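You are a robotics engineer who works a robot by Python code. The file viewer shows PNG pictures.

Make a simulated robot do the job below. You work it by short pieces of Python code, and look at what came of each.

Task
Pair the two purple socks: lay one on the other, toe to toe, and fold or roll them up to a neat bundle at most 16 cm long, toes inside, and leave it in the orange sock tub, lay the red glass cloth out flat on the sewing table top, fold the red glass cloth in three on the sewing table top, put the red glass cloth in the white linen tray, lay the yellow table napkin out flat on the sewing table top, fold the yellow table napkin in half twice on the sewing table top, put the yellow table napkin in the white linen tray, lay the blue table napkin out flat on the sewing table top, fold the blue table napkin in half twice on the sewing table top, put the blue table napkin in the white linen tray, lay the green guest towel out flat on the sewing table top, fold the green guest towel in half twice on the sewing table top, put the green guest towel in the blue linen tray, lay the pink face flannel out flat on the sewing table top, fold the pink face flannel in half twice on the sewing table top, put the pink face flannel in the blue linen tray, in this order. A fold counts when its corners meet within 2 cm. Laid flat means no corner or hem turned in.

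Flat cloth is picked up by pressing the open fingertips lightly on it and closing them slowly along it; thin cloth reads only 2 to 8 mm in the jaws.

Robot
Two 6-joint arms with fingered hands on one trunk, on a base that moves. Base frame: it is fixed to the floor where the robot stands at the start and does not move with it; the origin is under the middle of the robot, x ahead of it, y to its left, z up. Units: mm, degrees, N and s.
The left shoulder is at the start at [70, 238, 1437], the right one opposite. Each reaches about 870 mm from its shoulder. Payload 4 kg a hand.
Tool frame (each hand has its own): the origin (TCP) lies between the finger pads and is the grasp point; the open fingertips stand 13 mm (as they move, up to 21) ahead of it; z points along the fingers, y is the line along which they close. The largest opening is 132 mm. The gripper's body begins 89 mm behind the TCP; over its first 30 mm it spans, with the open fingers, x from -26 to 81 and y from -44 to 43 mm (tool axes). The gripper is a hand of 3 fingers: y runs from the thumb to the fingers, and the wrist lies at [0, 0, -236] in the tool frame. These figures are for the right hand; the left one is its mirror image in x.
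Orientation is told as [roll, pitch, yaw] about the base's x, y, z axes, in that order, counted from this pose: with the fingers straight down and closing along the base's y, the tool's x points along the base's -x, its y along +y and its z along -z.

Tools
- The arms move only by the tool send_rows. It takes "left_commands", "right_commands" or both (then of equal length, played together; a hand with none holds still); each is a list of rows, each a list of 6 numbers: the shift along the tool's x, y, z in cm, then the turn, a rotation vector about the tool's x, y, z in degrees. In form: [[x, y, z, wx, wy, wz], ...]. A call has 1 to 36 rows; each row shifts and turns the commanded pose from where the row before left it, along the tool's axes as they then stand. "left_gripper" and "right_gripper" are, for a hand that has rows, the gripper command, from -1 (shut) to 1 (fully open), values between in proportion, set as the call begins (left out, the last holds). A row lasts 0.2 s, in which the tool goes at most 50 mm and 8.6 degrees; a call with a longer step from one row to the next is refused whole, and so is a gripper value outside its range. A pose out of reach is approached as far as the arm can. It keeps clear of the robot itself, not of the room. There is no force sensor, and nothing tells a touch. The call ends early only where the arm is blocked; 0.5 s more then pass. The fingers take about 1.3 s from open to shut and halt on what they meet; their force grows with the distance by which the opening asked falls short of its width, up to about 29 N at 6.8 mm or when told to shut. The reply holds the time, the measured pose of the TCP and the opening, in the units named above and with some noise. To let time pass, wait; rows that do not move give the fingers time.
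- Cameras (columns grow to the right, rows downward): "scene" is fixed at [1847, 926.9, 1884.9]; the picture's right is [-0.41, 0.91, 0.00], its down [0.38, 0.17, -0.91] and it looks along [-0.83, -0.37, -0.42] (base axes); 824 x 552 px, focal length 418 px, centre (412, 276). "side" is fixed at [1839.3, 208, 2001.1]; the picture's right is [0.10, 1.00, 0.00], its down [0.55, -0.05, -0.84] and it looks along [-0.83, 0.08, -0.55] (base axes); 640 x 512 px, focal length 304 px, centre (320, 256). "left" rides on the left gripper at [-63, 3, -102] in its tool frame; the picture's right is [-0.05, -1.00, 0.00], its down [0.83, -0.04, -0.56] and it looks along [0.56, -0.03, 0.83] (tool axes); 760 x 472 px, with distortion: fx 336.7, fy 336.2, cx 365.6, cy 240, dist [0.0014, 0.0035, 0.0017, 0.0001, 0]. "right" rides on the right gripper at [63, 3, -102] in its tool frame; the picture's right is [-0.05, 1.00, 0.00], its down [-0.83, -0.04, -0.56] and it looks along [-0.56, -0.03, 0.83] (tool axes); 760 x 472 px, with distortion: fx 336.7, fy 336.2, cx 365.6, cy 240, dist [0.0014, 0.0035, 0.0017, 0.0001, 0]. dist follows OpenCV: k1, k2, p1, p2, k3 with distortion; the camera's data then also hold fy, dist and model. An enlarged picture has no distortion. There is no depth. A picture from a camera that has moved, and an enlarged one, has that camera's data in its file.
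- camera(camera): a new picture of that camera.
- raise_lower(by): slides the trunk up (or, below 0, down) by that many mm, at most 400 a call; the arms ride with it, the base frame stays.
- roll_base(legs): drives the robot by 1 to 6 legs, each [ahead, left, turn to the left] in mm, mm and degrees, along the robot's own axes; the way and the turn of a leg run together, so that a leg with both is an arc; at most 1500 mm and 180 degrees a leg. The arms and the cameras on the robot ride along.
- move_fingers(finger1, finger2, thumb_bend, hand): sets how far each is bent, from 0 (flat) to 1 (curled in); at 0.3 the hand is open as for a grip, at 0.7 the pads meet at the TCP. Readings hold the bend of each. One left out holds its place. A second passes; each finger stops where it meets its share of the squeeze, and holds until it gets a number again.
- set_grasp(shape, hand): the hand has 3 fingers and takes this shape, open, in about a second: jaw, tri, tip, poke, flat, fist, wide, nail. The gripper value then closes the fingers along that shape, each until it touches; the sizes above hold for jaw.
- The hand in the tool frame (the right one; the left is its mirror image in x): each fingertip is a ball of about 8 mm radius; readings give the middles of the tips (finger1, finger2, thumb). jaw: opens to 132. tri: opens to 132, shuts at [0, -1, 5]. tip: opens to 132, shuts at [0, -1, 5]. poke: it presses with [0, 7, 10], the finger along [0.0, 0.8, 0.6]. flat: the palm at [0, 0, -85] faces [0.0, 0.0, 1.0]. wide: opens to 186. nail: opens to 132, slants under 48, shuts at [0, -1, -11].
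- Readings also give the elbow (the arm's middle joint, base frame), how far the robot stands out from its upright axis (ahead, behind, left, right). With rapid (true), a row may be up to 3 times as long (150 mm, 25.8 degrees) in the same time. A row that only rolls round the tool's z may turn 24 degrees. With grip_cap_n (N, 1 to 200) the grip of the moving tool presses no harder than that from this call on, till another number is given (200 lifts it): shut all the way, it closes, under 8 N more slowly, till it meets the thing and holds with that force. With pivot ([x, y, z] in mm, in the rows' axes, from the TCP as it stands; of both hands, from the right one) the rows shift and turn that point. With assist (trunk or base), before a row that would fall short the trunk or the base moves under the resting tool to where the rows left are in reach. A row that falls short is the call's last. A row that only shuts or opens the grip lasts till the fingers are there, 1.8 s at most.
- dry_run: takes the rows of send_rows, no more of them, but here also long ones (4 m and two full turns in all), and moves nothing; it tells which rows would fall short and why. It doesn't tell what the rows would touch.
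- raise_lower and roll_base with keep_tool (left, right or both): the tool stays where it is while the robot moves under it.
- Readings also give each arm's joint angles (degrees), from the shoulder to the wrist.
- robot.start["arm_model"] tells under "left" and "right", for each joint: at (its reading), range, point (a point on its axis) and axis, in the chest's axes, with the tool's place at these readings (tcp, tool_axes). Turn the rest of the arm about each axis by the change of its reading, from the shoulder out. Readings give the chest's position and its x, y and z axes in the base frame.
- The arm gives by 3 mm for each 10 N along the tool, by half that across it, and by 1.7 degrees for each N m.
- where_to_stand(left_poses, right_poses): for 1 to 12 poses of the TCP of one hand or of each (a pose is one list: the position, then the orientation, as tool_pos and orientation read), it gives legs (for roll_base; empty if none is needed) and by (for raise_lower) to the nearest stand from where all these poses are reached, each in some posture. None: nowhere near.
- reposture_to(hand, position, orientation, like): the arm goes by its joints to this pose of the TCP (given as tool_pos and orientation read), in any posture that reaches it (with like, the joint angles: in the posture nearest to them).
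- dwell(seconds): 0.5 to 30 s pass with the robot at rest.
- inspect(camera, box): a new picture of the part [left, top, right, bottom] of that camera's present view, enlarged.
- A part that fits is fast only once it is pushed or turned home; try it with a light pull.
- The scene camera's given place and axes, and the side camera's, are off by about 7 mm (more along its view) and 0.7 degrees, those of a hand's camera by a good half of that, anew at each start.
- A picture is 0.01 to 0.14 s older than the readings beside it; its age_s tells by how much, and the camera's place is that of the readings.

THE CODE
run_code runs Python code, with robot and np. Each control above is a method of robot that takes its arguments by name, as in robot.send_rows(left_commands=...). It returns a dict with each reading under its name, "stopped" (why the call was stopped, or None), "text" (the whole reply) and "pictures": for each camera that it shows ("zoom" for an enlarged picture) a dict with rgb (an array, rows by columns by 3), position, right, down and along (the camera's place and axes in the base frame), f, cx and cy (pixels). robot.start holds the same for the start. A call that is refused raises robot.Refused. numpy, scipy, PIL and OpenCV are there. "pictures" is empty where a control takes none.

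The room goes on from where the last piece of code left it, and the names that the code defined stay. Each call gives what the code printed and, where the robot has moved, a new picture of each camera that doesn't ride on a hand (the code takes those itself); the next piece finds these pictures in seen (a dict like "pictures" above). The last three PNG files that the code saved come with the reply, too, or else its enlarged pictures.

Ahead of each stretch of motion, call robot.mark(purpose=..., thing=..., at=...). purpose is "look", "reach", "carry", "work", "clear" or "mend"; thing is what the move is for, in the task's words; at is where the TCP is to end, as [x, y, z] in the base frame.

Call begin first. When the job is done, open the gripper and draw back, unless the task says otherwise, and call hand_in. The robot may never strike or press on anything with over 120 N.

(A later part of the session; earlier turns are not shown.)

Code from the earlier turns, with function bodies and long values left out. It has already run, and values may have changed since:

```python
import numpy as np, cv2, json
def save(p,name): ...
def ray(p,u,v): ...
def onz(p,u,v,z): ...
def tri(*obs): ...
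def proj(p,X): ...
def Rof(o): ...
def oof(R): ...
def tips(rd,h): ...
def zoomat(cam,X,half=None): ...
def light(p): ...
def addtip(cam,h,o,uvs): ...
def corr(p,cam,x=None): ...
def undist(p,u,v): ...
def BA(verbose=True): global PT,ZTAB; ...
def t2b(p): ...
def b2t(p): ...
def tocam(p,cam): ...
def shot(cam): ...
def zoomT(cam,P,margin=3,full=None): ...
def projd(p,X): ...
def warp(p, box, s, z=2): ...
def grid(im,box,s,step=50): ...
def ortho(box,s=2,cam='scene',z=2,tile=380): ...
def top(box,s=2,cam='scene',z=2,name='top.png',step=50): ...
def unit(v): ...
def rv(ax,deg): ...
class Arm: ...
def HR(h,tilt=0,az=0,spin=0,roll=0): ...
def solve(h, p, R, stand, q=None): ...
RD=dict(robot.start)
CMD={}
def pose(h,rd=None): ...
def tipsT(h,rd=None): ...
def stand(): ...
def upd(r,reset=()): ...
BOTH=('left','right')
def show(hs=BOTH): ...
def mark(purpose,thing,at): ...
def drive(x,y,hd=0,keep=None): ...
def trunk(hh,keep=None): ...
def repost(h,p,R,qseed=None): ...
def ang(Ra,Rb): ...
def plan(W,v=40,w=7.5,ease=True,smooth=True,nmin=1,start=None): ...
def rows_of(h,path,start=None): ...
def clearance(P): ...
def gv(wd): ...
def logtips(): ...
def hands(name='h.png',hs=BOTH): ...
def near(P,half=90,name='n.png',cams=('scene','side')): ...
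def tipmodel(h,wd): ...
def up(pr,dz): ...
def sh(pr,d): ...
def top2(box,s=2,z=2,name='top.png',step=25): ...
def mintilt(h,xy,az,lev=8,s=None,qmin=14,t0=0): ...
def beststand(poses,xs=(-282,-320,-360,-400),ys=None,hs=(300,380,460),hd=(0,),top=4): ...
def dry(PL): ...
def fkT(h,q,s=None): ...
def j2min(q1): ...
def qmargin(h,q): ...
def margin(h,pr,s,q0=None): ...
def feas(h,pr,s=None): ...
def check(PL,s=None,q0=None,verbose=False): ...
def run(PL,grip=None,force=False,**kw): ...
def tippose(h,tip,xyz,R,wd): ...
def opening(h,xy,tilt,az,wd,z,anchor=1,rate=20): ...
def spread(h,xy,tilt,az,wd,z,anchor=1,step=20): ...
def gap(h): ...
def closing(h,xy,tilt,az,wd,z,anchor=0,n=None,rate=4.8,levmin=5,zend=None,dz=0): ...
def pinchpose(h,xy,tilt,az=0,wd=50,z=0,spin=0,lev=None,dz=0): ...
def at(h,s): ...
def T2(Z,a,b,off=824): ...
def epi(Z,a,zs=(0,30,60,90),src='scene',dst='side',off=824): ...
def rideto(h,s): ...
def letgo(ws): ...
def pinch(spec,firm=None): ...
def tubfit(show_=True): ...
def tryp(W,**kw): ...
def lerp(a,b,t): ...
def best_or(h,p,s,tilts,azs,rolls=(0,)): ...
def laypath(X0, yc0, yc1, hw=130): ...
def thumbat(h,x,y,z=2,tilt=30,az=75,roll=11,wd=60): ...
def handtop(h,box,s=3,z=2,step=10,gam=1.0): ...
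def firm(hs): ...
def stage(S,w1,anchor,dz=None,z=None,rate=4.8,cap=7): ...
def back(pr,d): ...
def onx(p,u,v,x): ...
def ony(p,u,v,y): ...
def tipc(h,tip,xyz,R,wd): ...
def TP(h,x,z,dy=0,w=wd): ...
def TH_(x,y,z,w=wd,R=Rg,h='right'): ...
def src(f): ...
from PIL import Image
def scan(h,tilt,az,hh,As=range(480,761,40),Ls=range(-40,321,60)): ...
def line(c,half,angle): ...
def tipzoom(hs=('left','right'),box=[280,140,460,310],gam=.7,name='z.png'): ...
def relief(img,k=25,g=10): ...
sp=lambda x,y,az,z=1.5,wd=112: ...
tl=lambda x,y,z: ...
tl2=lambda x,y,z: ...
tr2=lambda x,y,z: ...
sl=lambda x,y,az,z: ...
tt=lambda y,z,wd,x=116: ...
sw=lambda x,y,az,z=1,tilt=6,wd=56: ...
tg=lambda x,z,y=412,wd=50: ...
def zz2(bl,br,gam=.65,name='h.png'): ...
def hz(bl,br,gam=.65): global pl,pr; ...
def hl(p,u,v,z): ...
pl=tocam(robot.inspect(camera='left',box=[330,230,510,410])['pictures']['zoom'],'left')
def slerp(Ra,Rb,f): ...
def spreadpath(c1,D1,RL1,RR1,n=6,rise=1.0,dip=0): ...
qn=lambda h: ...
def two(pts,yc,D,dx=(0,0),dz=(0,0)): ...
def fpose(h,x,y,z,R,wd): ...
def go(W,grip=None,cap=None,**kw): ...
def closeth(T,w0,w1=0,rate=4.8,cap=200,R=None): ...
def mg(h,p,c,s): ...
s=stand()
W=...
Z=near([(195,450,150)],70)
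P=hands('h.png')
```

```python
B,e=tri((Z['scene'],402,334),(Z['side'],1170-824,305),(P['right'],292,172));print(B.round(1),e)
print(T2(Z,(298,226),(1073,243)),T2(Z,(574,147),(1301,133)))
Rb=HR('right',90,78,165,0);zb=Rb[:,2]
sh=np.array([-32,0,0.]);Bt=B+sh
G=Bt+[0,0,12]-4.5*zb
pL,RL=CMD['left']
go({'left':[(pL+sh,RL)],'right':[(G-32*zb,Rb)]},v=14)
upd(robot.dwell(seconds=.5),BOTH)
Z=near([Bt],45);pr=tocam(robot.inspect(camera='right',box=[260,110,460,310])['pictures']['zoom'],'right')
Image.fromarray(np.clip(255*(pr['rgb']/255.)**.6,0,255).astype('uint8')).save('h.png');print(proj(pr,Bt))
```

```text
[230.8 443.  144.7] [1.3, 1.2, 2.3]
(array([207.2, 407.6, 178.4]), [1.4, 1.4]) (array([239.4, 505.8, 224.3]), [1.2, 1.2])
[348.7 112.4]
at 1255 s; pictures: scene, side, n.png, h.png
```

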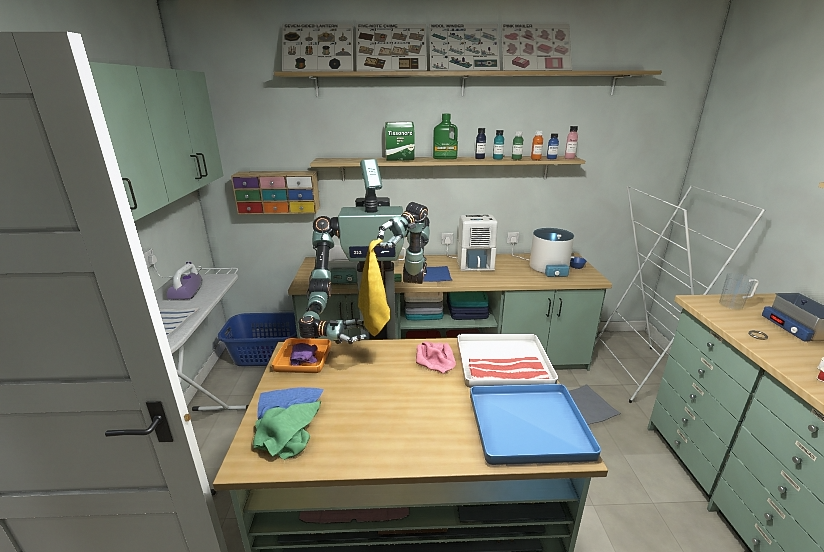

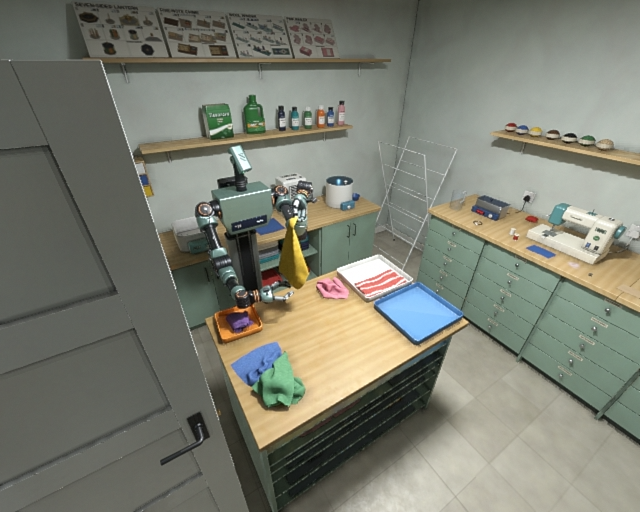

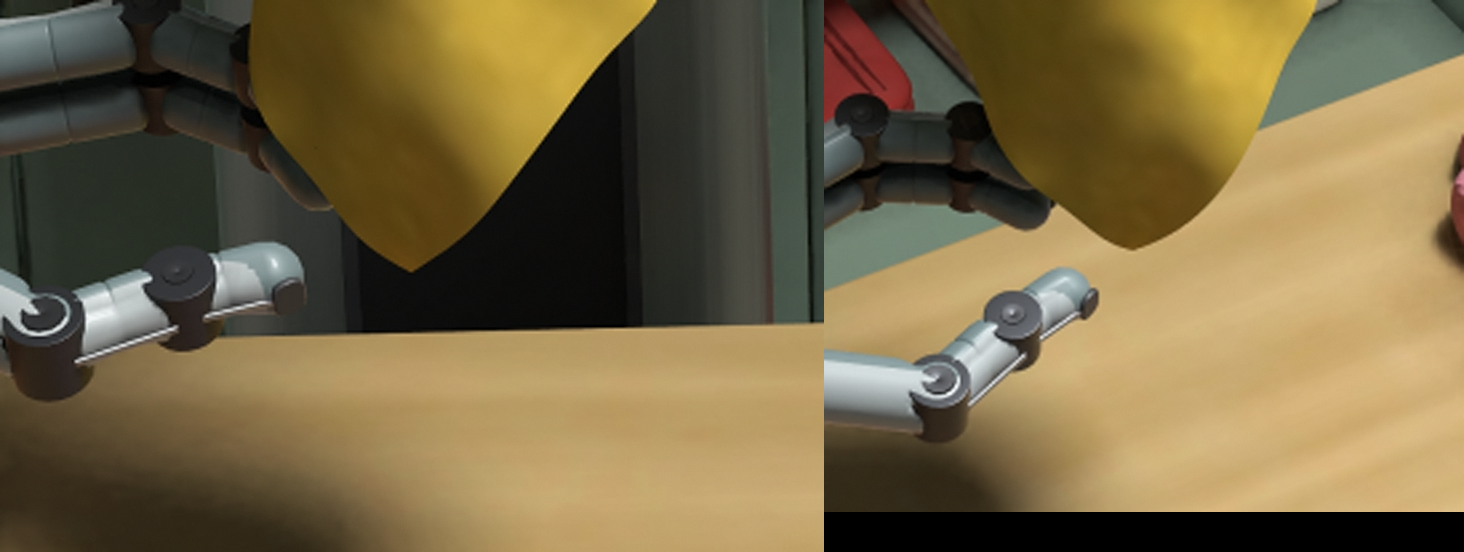

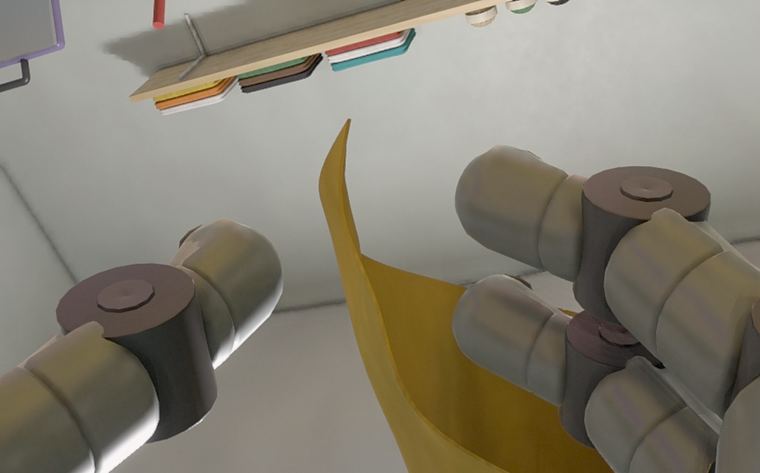

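```python
B,e=tri((Z['scene'],411,271),(Z['side'],1133-824,249),(pr,349,120));print(B.round(1),e)
G=B+[0,0,15]-4.5*zb+np.array([1.5,0,0])
go({'right':[(G,Rb)]},v=14)
run({'right':[(G,Rb)]*7},grip={'right':0},grip_cap_n=16);print(gap('right'))
Z=near([B],45);pr=tocam(robot.inspect(camera='right',box=[260,110,460,310])['pictures']['zoom'],'right')
Image.fromarray(np.clip(255*(pr['rgb']/255.)**.6,0,255).astype('uint8')).save('h.png')
```

```text
[197.6 440.2 145.1] [0.9, 1.2, 0.6]
[2.7 6.3]
at 1261 s; pictures: scene, side, n.png, h.png
```

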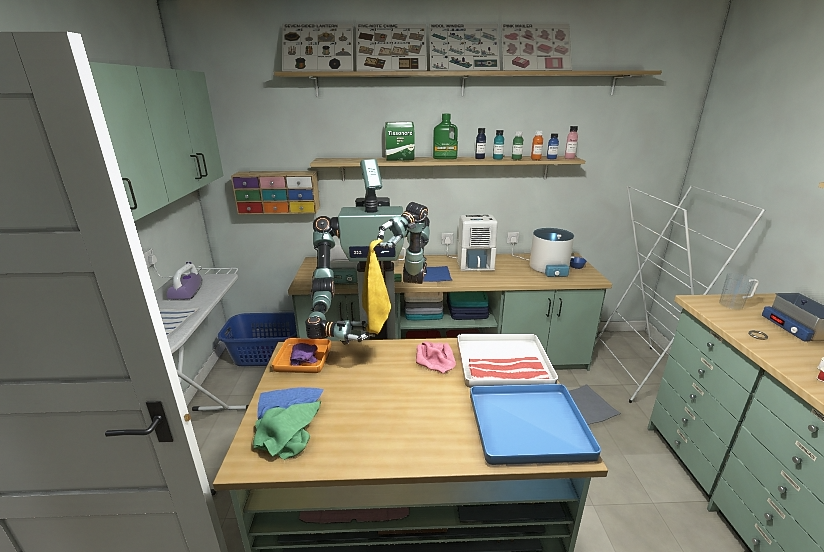

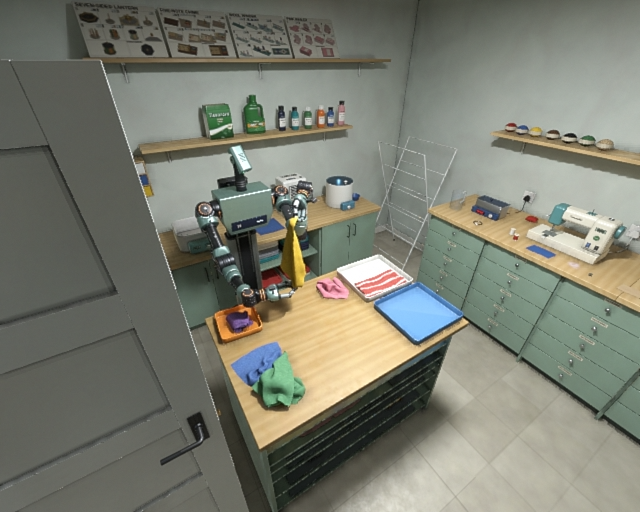

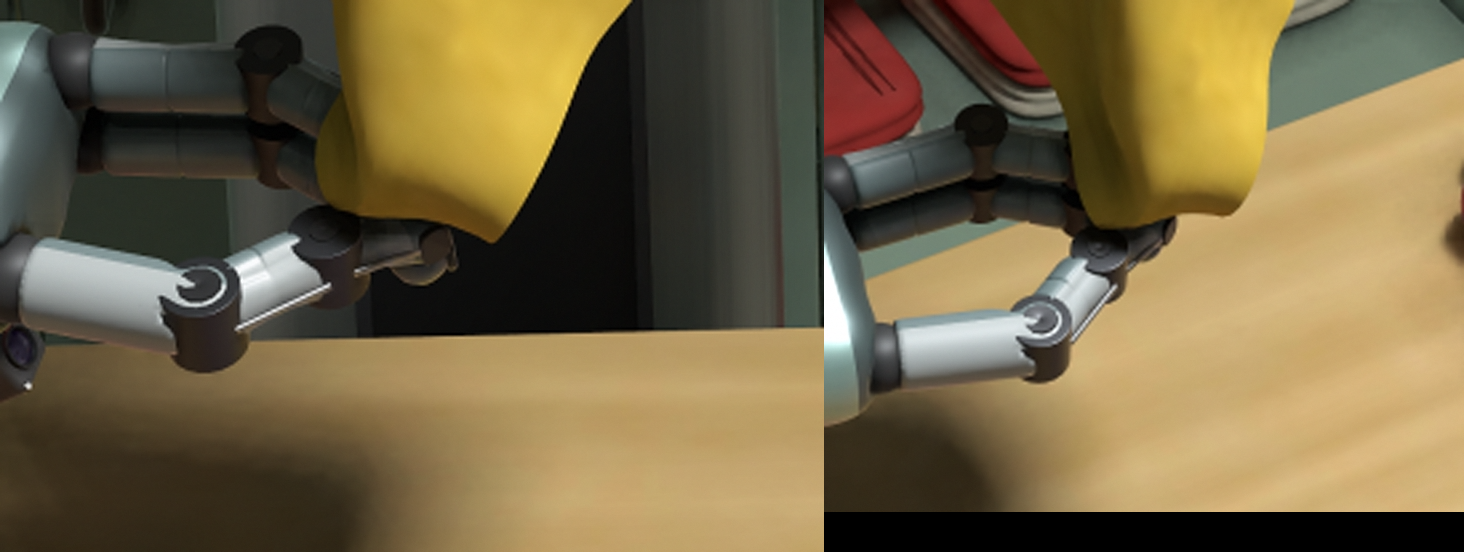

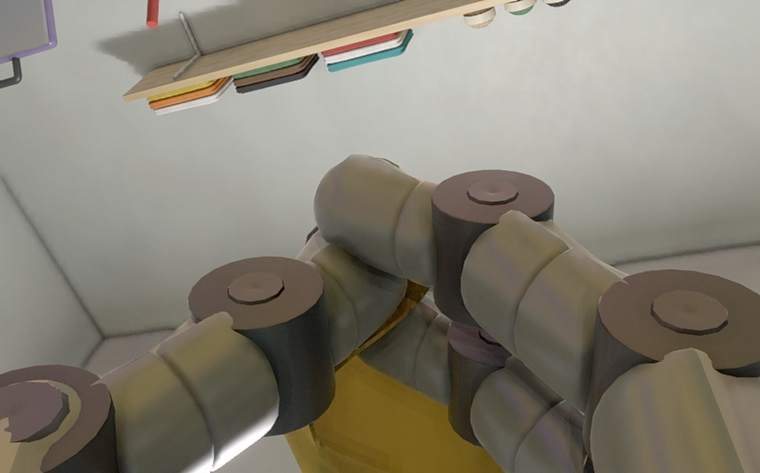

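```python
pL,RL=CMD['left']
W={'right':[(np.array([192,410,215.]),HR('right',84,80,140,0)),(np.array([186,370,310.]),HR('right',72,84,105,0)),(np.array([184,350,400.]),HR('right',62,86,72,0)),(np.array([190,372,450.]),HR('right',58,86,50,0))],
   'left':[(np.array([153,510,500.]),HR('left',72,46,-56,0)),(np.array([153,570,440.]),HR('left',72,52,-36,0)),(np.array([150,610,340.]),HR('left',80,56,-16,0)),(np.array([140,585,235.]),HR('left',92,58,0,0))]}
print([round(np.linalg.norm(a[0]-b[0])) for a,b in zip(W['left'],W['right'])])
mark('mend','yellow table napkin',W['right'][-1][0])
go(W,v=28)
show(BOTH);print(gap('left'),gap('right'))
Z=near([(170,370,450),(150,590,235),(170,480,90)],70);P=hands('h.png')
```

```text
[305, 241, 269, 307]
left tcp [143.3 585.7 236.5] err [3.3 0.7 1.5] ang 0.2 w 0.2 tipz [240.7 217.7 228.5] q [ 19.  23.  94. 102. -59.  25.]
right tcp [188.2 370.8 451.3] err [-1.8 -1.2  1.3] ang 0.2 w 0.1 tipz [448.6 436.  441.5] q [  82.    1.   50.   64. -109.  -12.]
stand [-474.3  419.9    0.4  403.7] t 1266.1
[6.1 4.2] [0.8 3.4]
at 1267 s; pictures: scene, side, n.png, h.png
```

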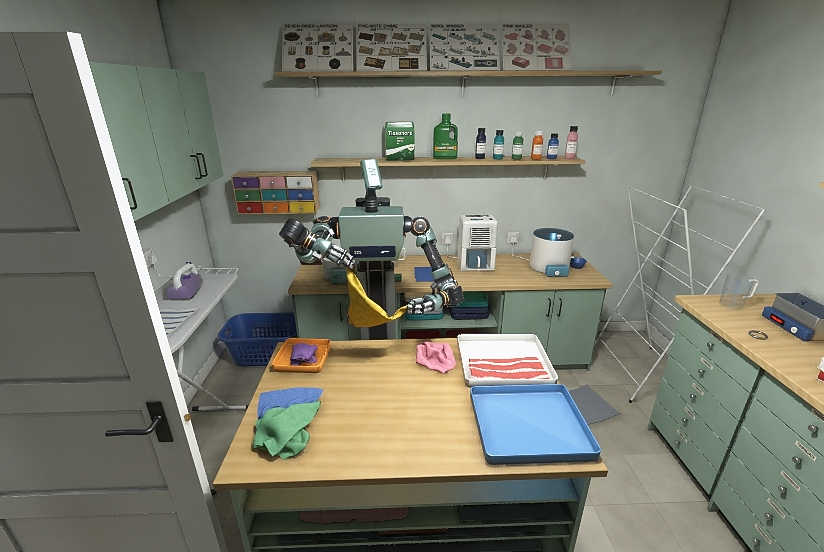

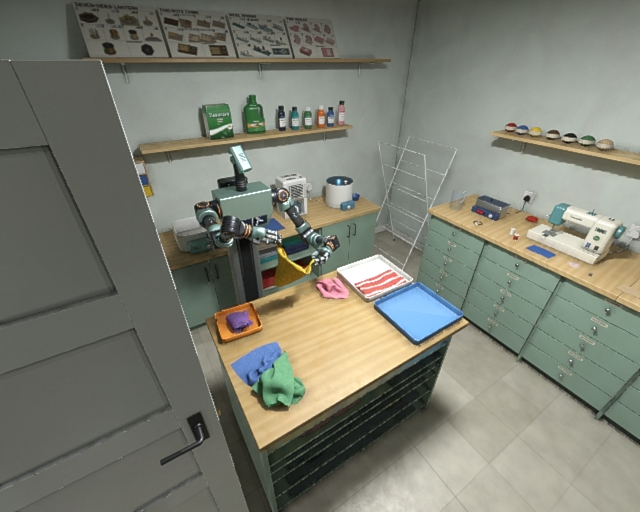

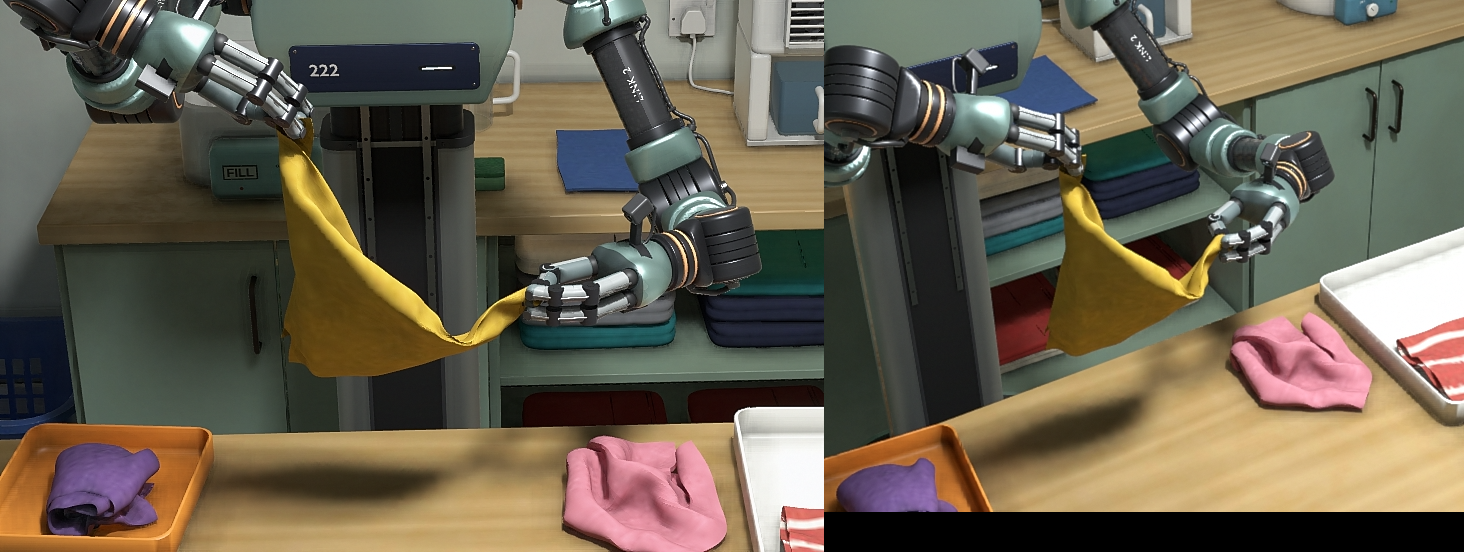

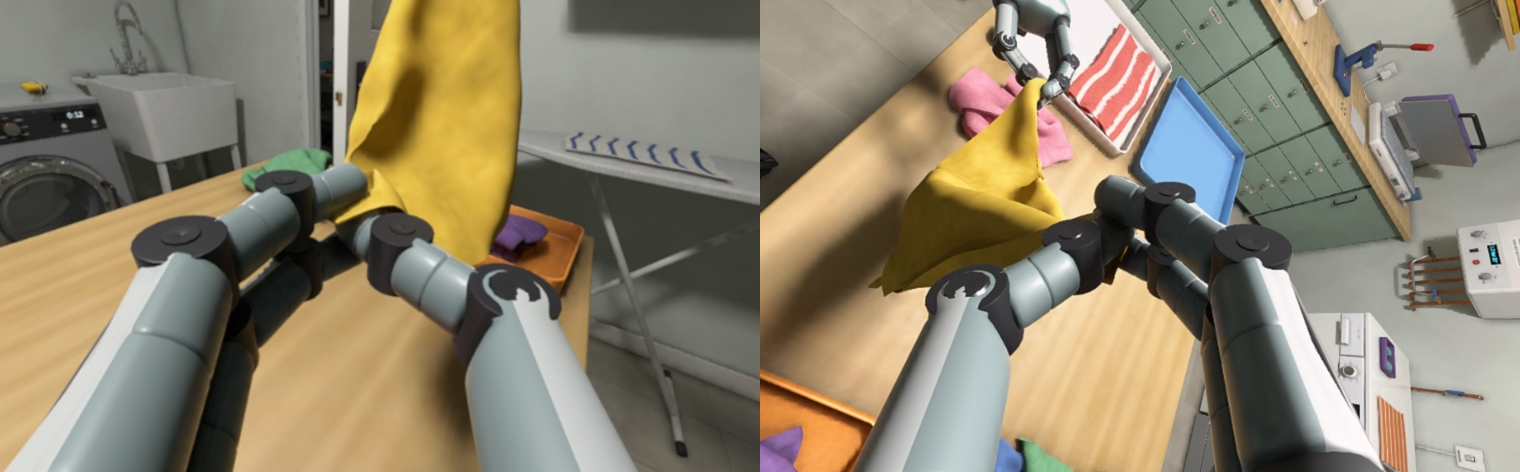

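```python
pL,RL=CMD['left']
go({'left':[(np.array([140,530,165.]),HR('left',92,58,0,0))]},v=28)
go({'left':[(np.array([128,548,168.]),HR('left',96,58,0,0)),(np.array([100,560,185.]),HR('left',104,56,0,0))]},grip={'left':32},v=14)
upd(robot.dwell(seconds=1.5),BOTH)
show(BOTH);print(gap('left'),gap('right'))
Z=near([(170,370,450),(150,450,235),(170,380,50)],90);P=hands('h.png')
```

```text
left tcp [102.5 562.1 187.6] err [0. 0. 0.] ang 0.0 w 32.3 tipz [193.2 169.1 180. ] q [  7.  17.  94. 117. -54.   2.]
right tcp [188.9 370.7 451.3] err [0. 0. 0.] ang 0.0 w 0.1 tipz [448.6 436.  441.5] q [  82.    2.   50.   64. -109.  -12.]
stand [-474.5  419.6    0.4  403.7] t 1271.7
[49.5 49.2] [0.8 3.4]
at 1273 s; pictures: scene, side, n.png, h.png
```

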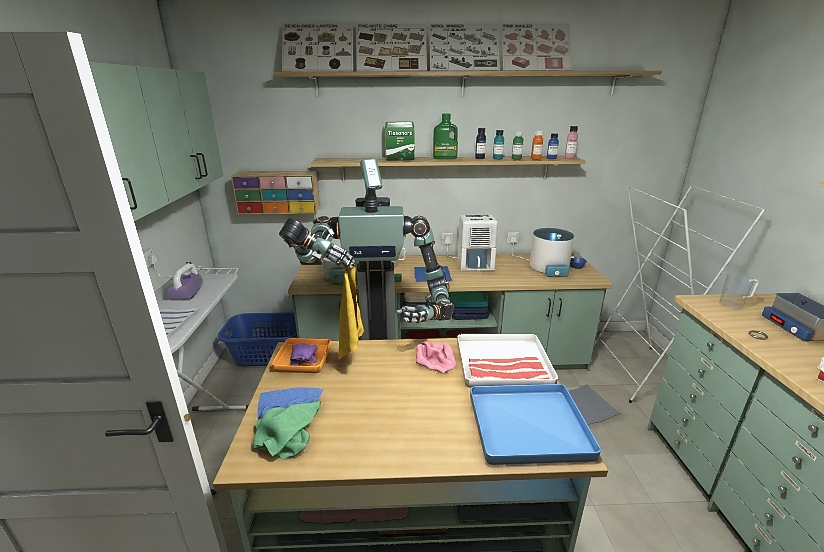

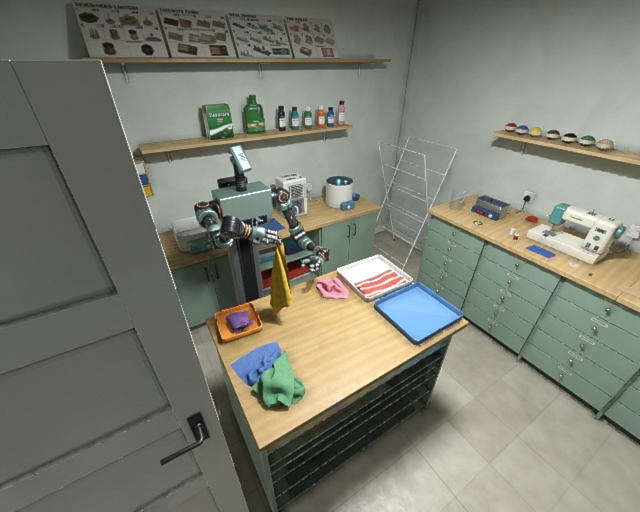

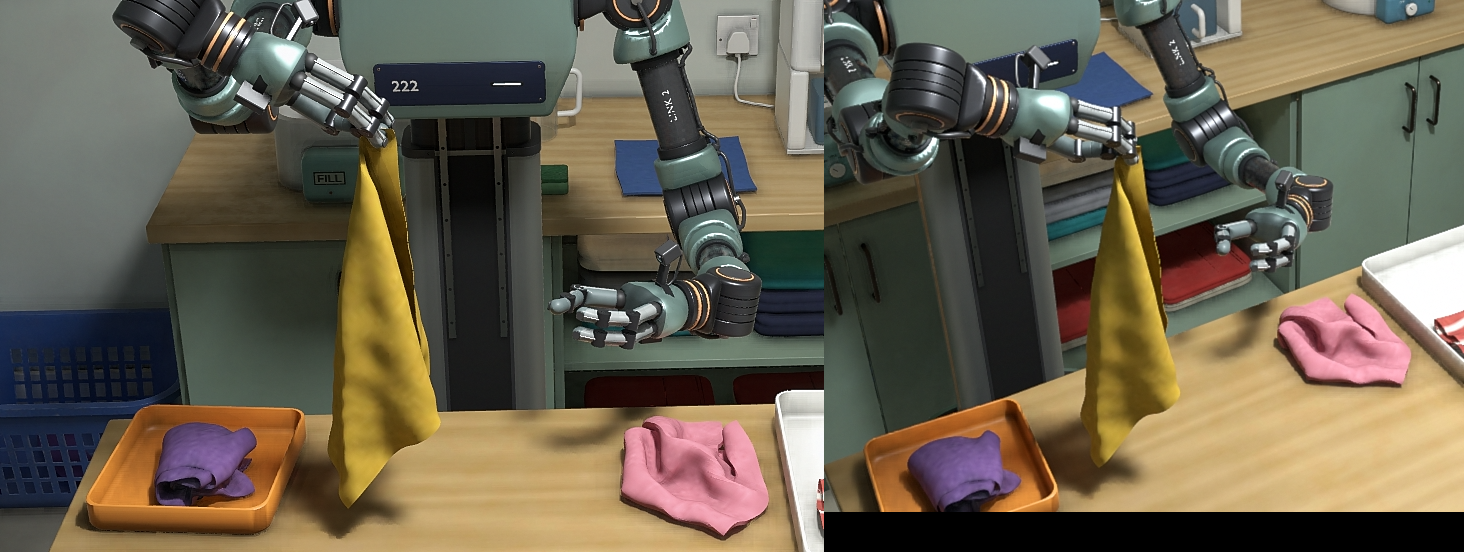

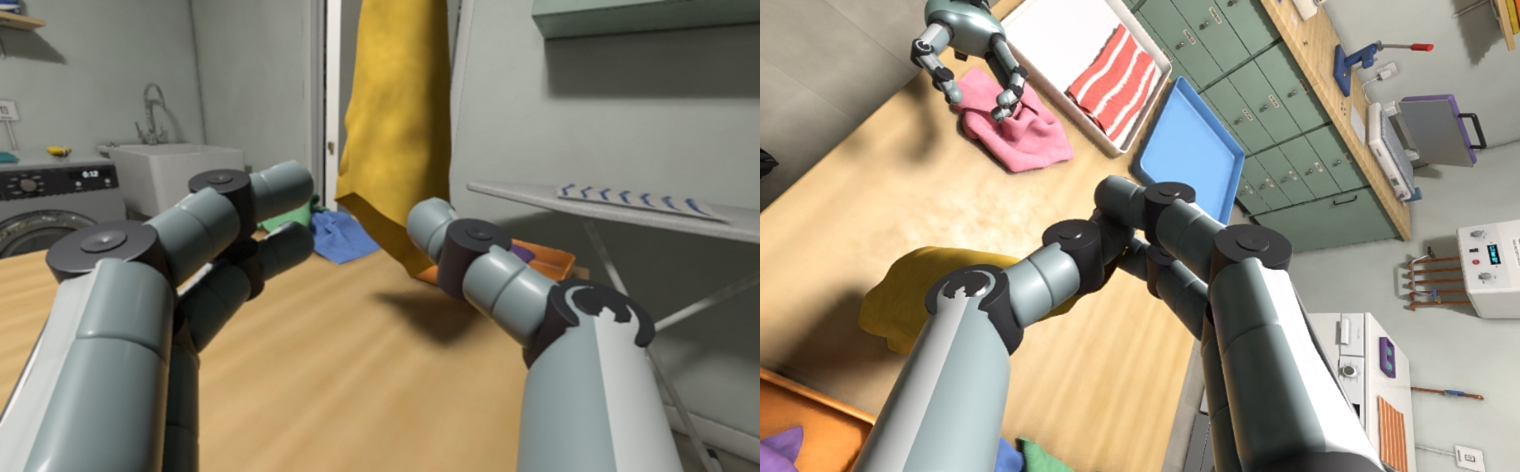

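```python
hz([300,60,500,290],[80,210,360,380],gam=.55)
Z=near([(180,380,200)],80);Z1=near([(188,370,420)],50,'n1.png')
```

```text
at 1277 s; pictures: h.png, n.png, n1.png
```

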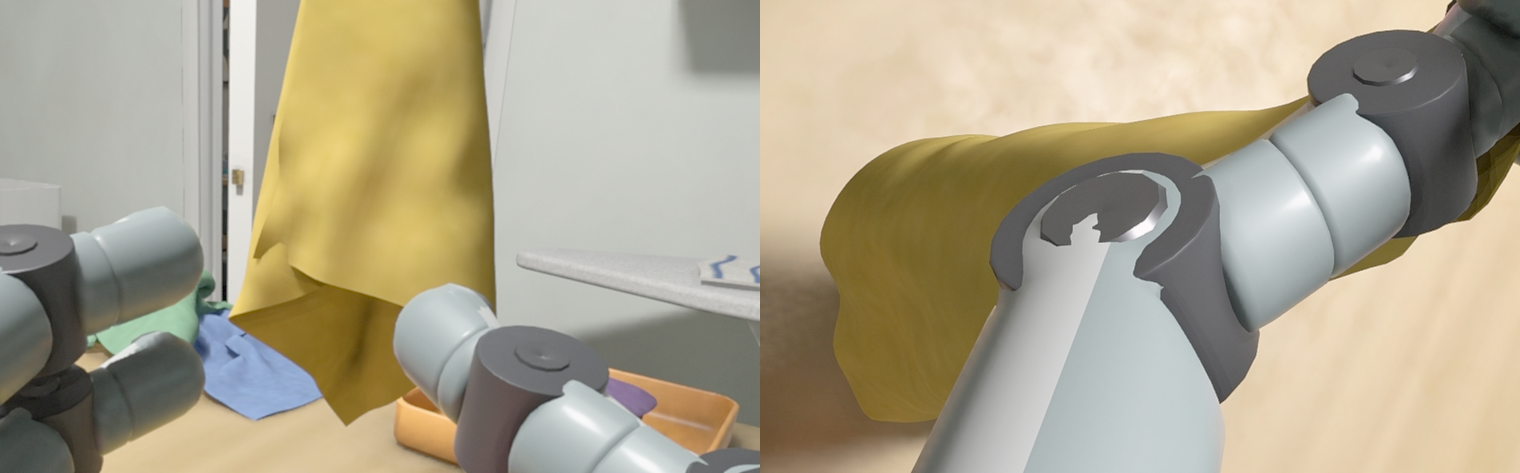

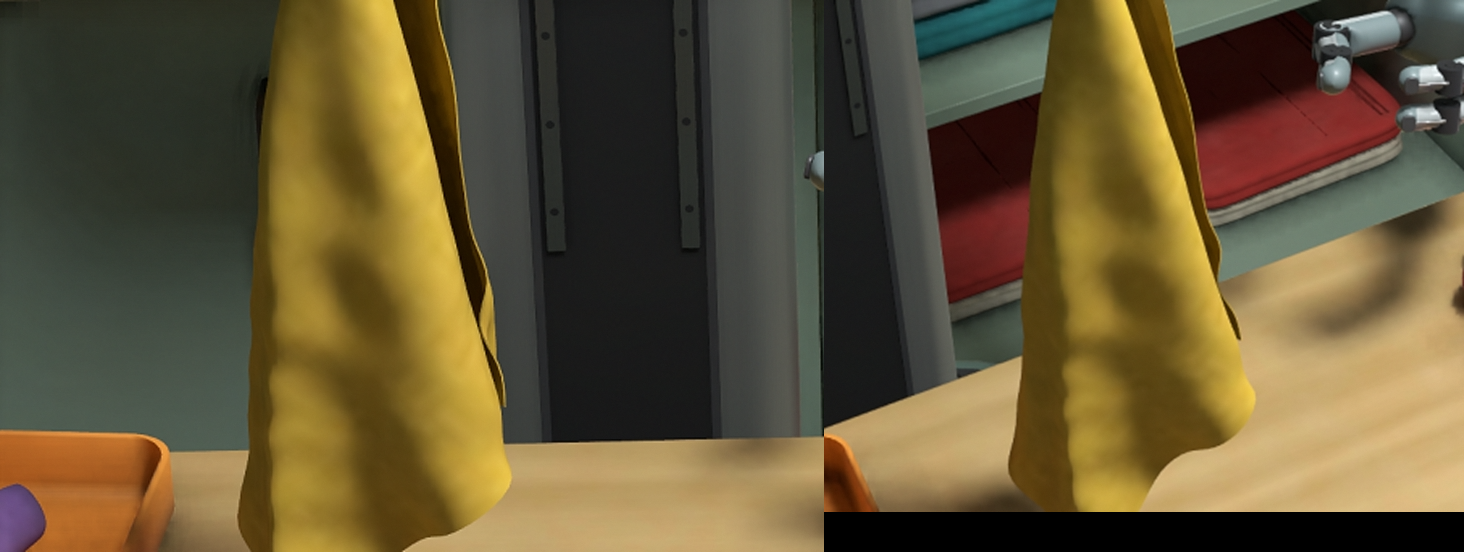

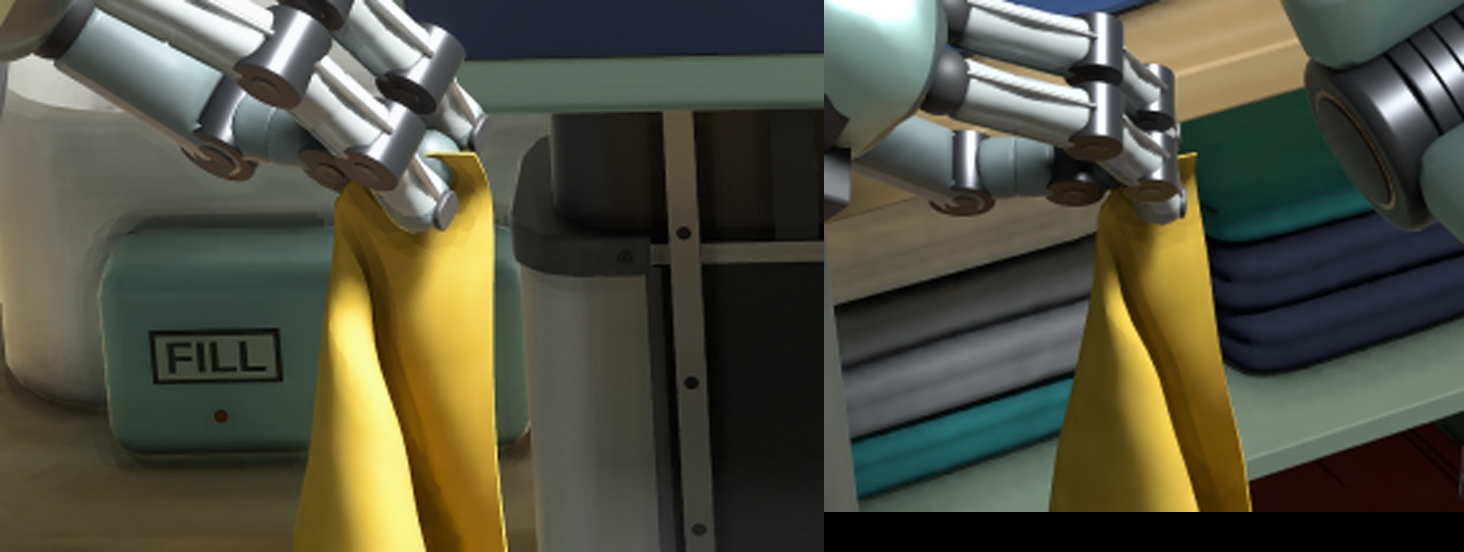

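```python
print(tri((pl,256,261),(Z['scene'],505,407),(Z['side'],1239-824,339)))
s=stand()
for x,y in((60,330),(120,330),(120,380),(170,350)):
    print((x,y),{(t,az):[mg('right',(x,y,445),(t,az,sp_,0),s) for sp_ in(60,130)] for t in(45,58) for az in(100,115)})
for x in(60,120,170):
    print('L',x,{az:mg('left',(x,400,180),(100,az,0,0),s) for az in(70,80,90,100,110)})
```

```text
(array([225.5, 409.3, 162.4]), [2.6, 3.4, 3.2])
(60, 330) {(45, 100): [-100, -100], (45, 115): [-129, -129], (58, 100): [-44, -44], (58, 115): [-89, -90]}
(120, 330) {(45, 100): [-73, -73], (45, 115): [-76, -76], (58, 100): [-35, -35], (58, 115): [-63, -63]}
(120, 380) {(45, 100): [-57, -57], (45, 115): [-55, -55], (58, 100): [-20, -20], (58, 115): [-43, -44]}
(170, 350) {(45, 100): [-2, 0], (45, 115): [-52, -48], (58, 100): [1, 1], (58, 115): [-43, -43]}
L 60 {70: 4, 80: 9, 90: 15, 100: 17, 110: 7}
L 120 {70: 9, 80: 16, 90: 23, 100: 12, 110: -22}
L 170 {70: 15, 80: 24, 90: 3, 100: -30, 110: -70}
at 1277 s; pictures: none, as the robot has not moved
```

```python
for tr in(520,640):
  s=(-474.5,419.6,0.4,tr)
  for x,y in((60,340),(100,340),(140,340),(100,380)):
    print(tr,(x,y),{(t,az):mg('right',(x,y,445),(t,az,110,0),s) for t in(35,45,58) for az in(100,115,130)})
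  for x in(60,100,140):
    print('L',x,{az:mg('left',(x,400,180),(98,az,0,0),s) for az in(70,80,90,100,110)})
```

```text
520 (60, 340) {(35, 100): -126, (35, 115): -147, (35, 130): -168, (45, 100): -83, (45, 115): -115, (45, 130): -147, (58, 100): -27, (58, 115): -77, (58, 130): -125}
520 (100, 340) {(35, 100): -101, (35, 115): -117, (35, 130): -124, (45, 100): -67, (45, 115): -94, (45, 130): -107, (58, 100): -22, (58, 115): -67, (58, 130): -70}
520 (140, 340) {(35, 100): -67, (35, 115): -70, (35, 130): -68, (45, 100): -43, (45, 115): -55, (45, 130): -69, (58, 100): -10, (58, 115): -36, (58, 130): -73}
520 (100, 380) {(35, 100): -91, (35, 115): -103, (35, 130): -106, (45, 100): -59, (45, 115): -81, (45, 130): -88, (58, 100): -15, (58, 115): -53, (58, 130): -62}
L 60 {70: 8, 80: 12, 90: 18, 100: 9, 110: -22}
L 100 {70: 10, 80: 17, 90: 10, 100: -21, 110: -57}
L 140 {70: 15, 80: 10, 90: -19, 100: -53, 110: -92}
640 (60, 340) {(35, 100): -88, (35, 115): -113, (35, 130): -136, (45, 100): -49, (45, 115): -86, (45, 130): -118, (58, 100): -2, (58, 115): -56, (58, 130): -100}
640 (100, 340) {(35, 100): -61, (35, 115): -81, (35, 130): -94, (45, 100): -32, (45, 115): -62, (45, 130): -78, (58, 100): 1, (58, 115): -41, (58, 130): -37}
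640 (140, 340) {(35, 100): -30, (35, 115): -40, (35, 130): -19, (45, 100): -8, (45, 115): -25, (45, 130): -13, (58, 100): 3, (58, 115): -2, (58, 130): -33}
640 (100, 380) {(35, 100): -54, (35, 115): -69, (35, 130): -78, (45, 100): -25, (45, 115): -50, (45, 130): -61, (58, 100): 2, (58, 115): -28, (58, 130): -29}
L 60 {70: 12, 80: -9, 90: -35, 100: -64, 110: -98}
L 100 {70: -9, 80: -33, 90: -61, 100: -92, 110: -129}
L 140 {70: -32, 80: -57, 90: -88, 100: -122, 110: -162}
at 1277 s; pictures: none, as the robot has not moved
```

```python
s=stand()
print({(x,t,az):mg('right',(x,365,448),(t,az,155,0),s) for x in(150,170,190) for t in(55,62) for az in(90,96)})
W={'right':[(np.array([178,368,449.]),HR('right',59,91,100,0)),(np.array([168,365,448.]),HR('right',60,95,155,0))],
   'left':[(np.array([118,555,184.]),HR('left',102,68,0,0)),(np.array([135,545,180.]),HR('left',100,80,0,0))]}
mark('mend','yellow table napkin',W['right'][-1][0])
go(W,w=7.5)
upd(robot.dwell(seconds=1),BOTH)
show(BOTH);print(gap('left'),gap('right'))
Z=near([(170,370,450),(150,450,235),(170,380,50)],90);P=hands('h.png')
```

```text
{(150, 55, 90): -2, (150, 55, 96): -11, (150, 62, 90): 4, (150, 62, 96): 1, (170, 55, 90): 2, (170, 55, 96): 1, (170, 62, 90): 5, (170, 62, 96): 3, (190, 55, 90): 5, (190, 55, 96): -2, (190, 62, 90): 8, (190, 62, 96): 5}
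left tcp [134.4 543.8 180.7] err [0. 0. 0.] ang 0.0 w 32.3 tipz [185.9 161.6 173.1] q [ 31.  13.  62. 111. -86.   2.]
right tcp [168.3 364.9 445.4] err [0. 0. 0.] ang 0.0 w 0.1 tipz [425.6 444.8 435.5] q [  84.    2.   44.   69. -113. -123.]
stand [-474.   419.6    0.4  403.7] t 1282.2
[49.5 49.2] [0.8 3.4]
at 1282 s; pictures: scene, side, n.png, h.png
```

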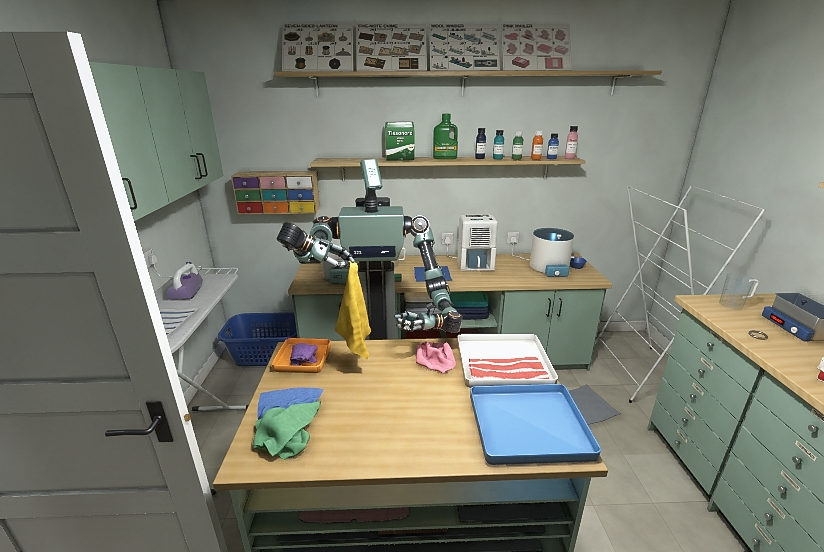

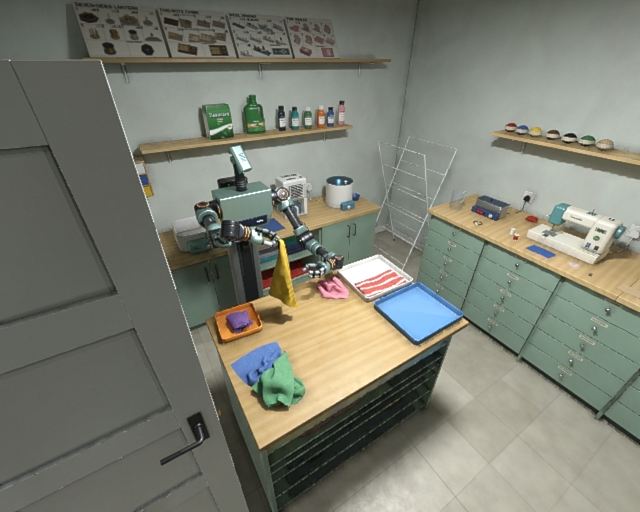

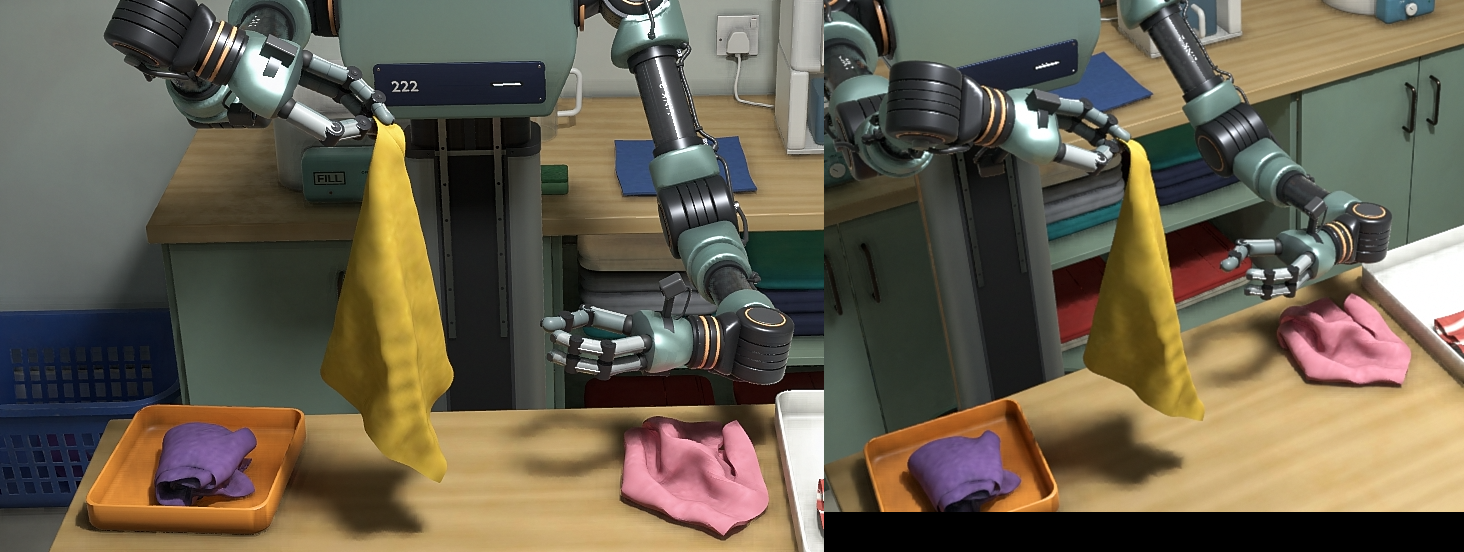

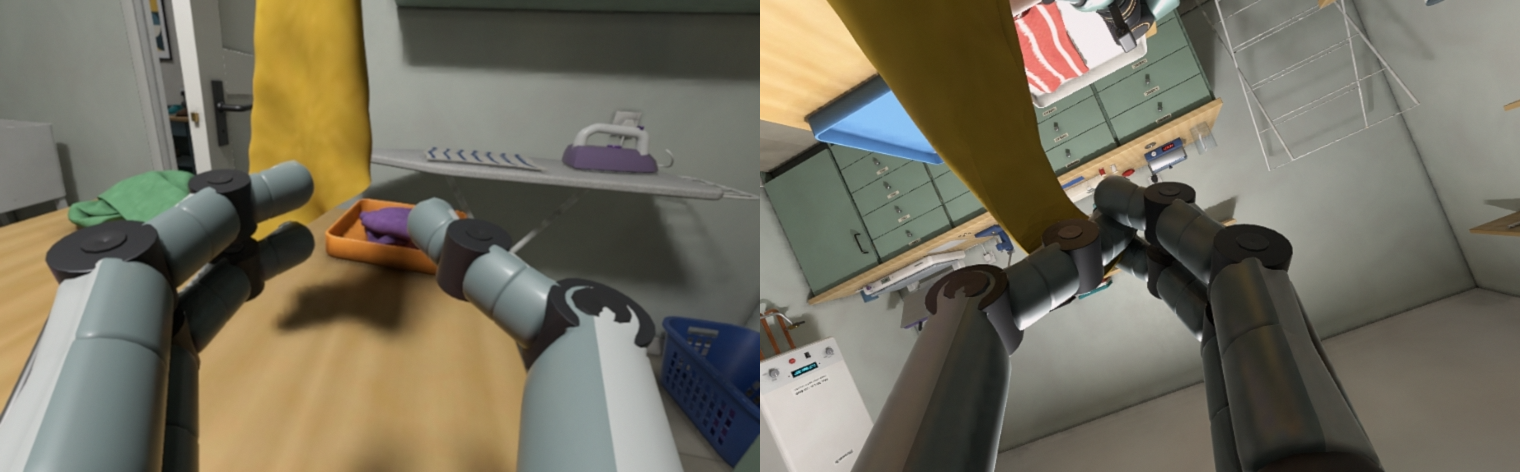

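```python
W={'right':[(np.array([182,366,448.]),HR('right',60,72,132,0)),(np.array([196,368,448.]),HR('right',60,48,105,0))],
   'left':[(np.array([115,540,182.]),HR('left',102,68,0,0)),(np.array([95,530,184.]),HR('left',104,58,0,0))]}
go(W,w=7)
upd(robot.dwell(seconds=1),BOTH)
show(BOTH);print(gap('left'),gap('right'))
Z=near([(170,370,450),(150,450,235),(170,380,50)],90);P=hands('h.png')
```

```text
left tcp [ 95.4 531.1 183.1] err [0. 0. 0.] ang 0.0 w 32.3 tipz [188.5 164.4 175.8] q [  6.  12.  95. 111. -56.   4.]
right tcp [195.9 368.3 449.7] err [0. 0. 0.] ang 0.0 w 0.1 tipz [437.1 443.9 439.6] q [  65.   -5.   90.   36. -102.  -34.]
stand [-474.8  419.8    0.4  403.7] t 1286.4
[49.5 49.2] [0.8 3.4]
at 1287 s; pictures: scene, side, n.png, h.png
```

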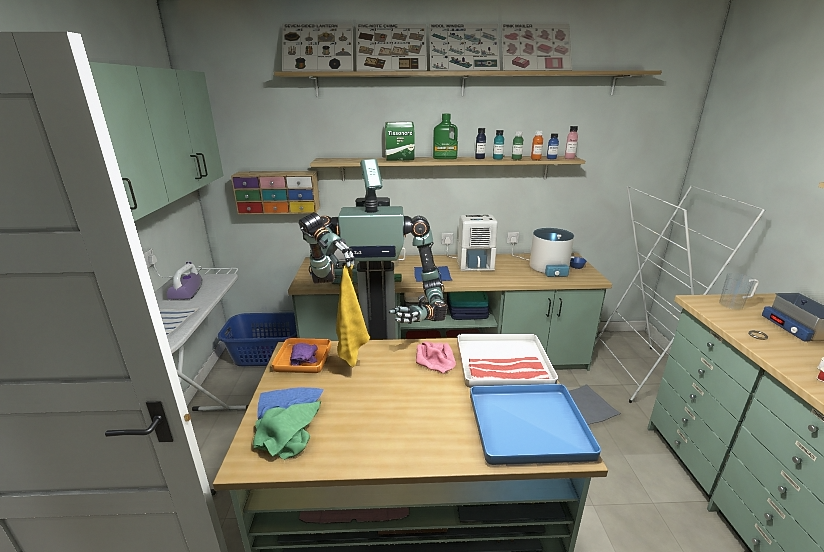

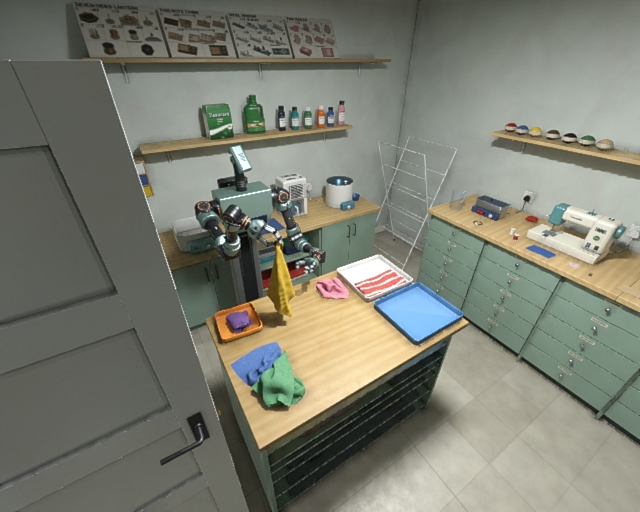

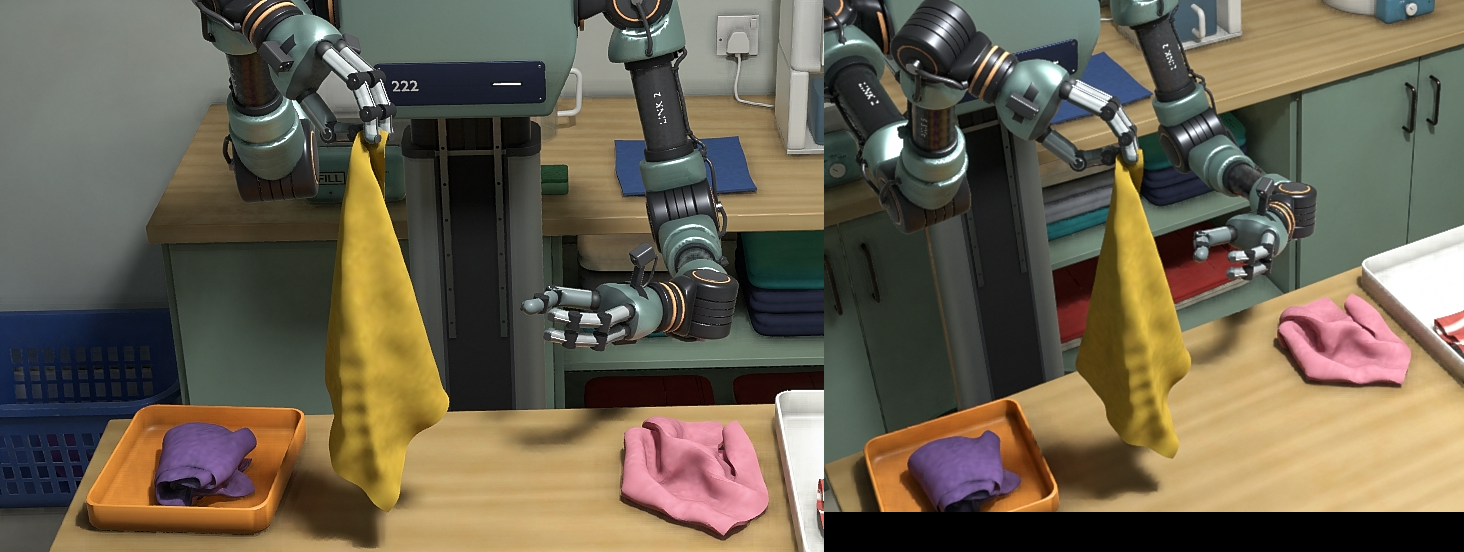

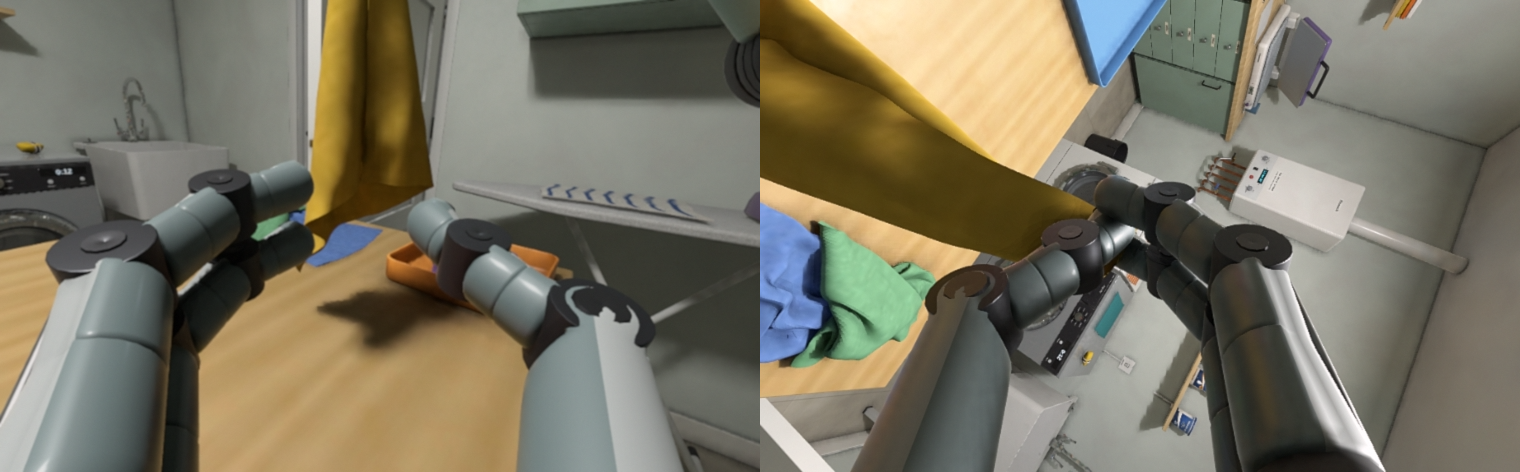

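```python
pl=tocam(robot.inspect(camera='left',box=[270,20,480,260])['pictures']['zoom'],'left')
Image.fromarray(np.clip(255*(pl['rgb']/255.)**.5,0,255).astype('uint8')).resize((1520,946),Image.LANCZOS).save('h.png')
Z1=near([(196,368,420)],50,'n1.png')
```

```text
at 1287 s; pictures: h.png, n1.png
```

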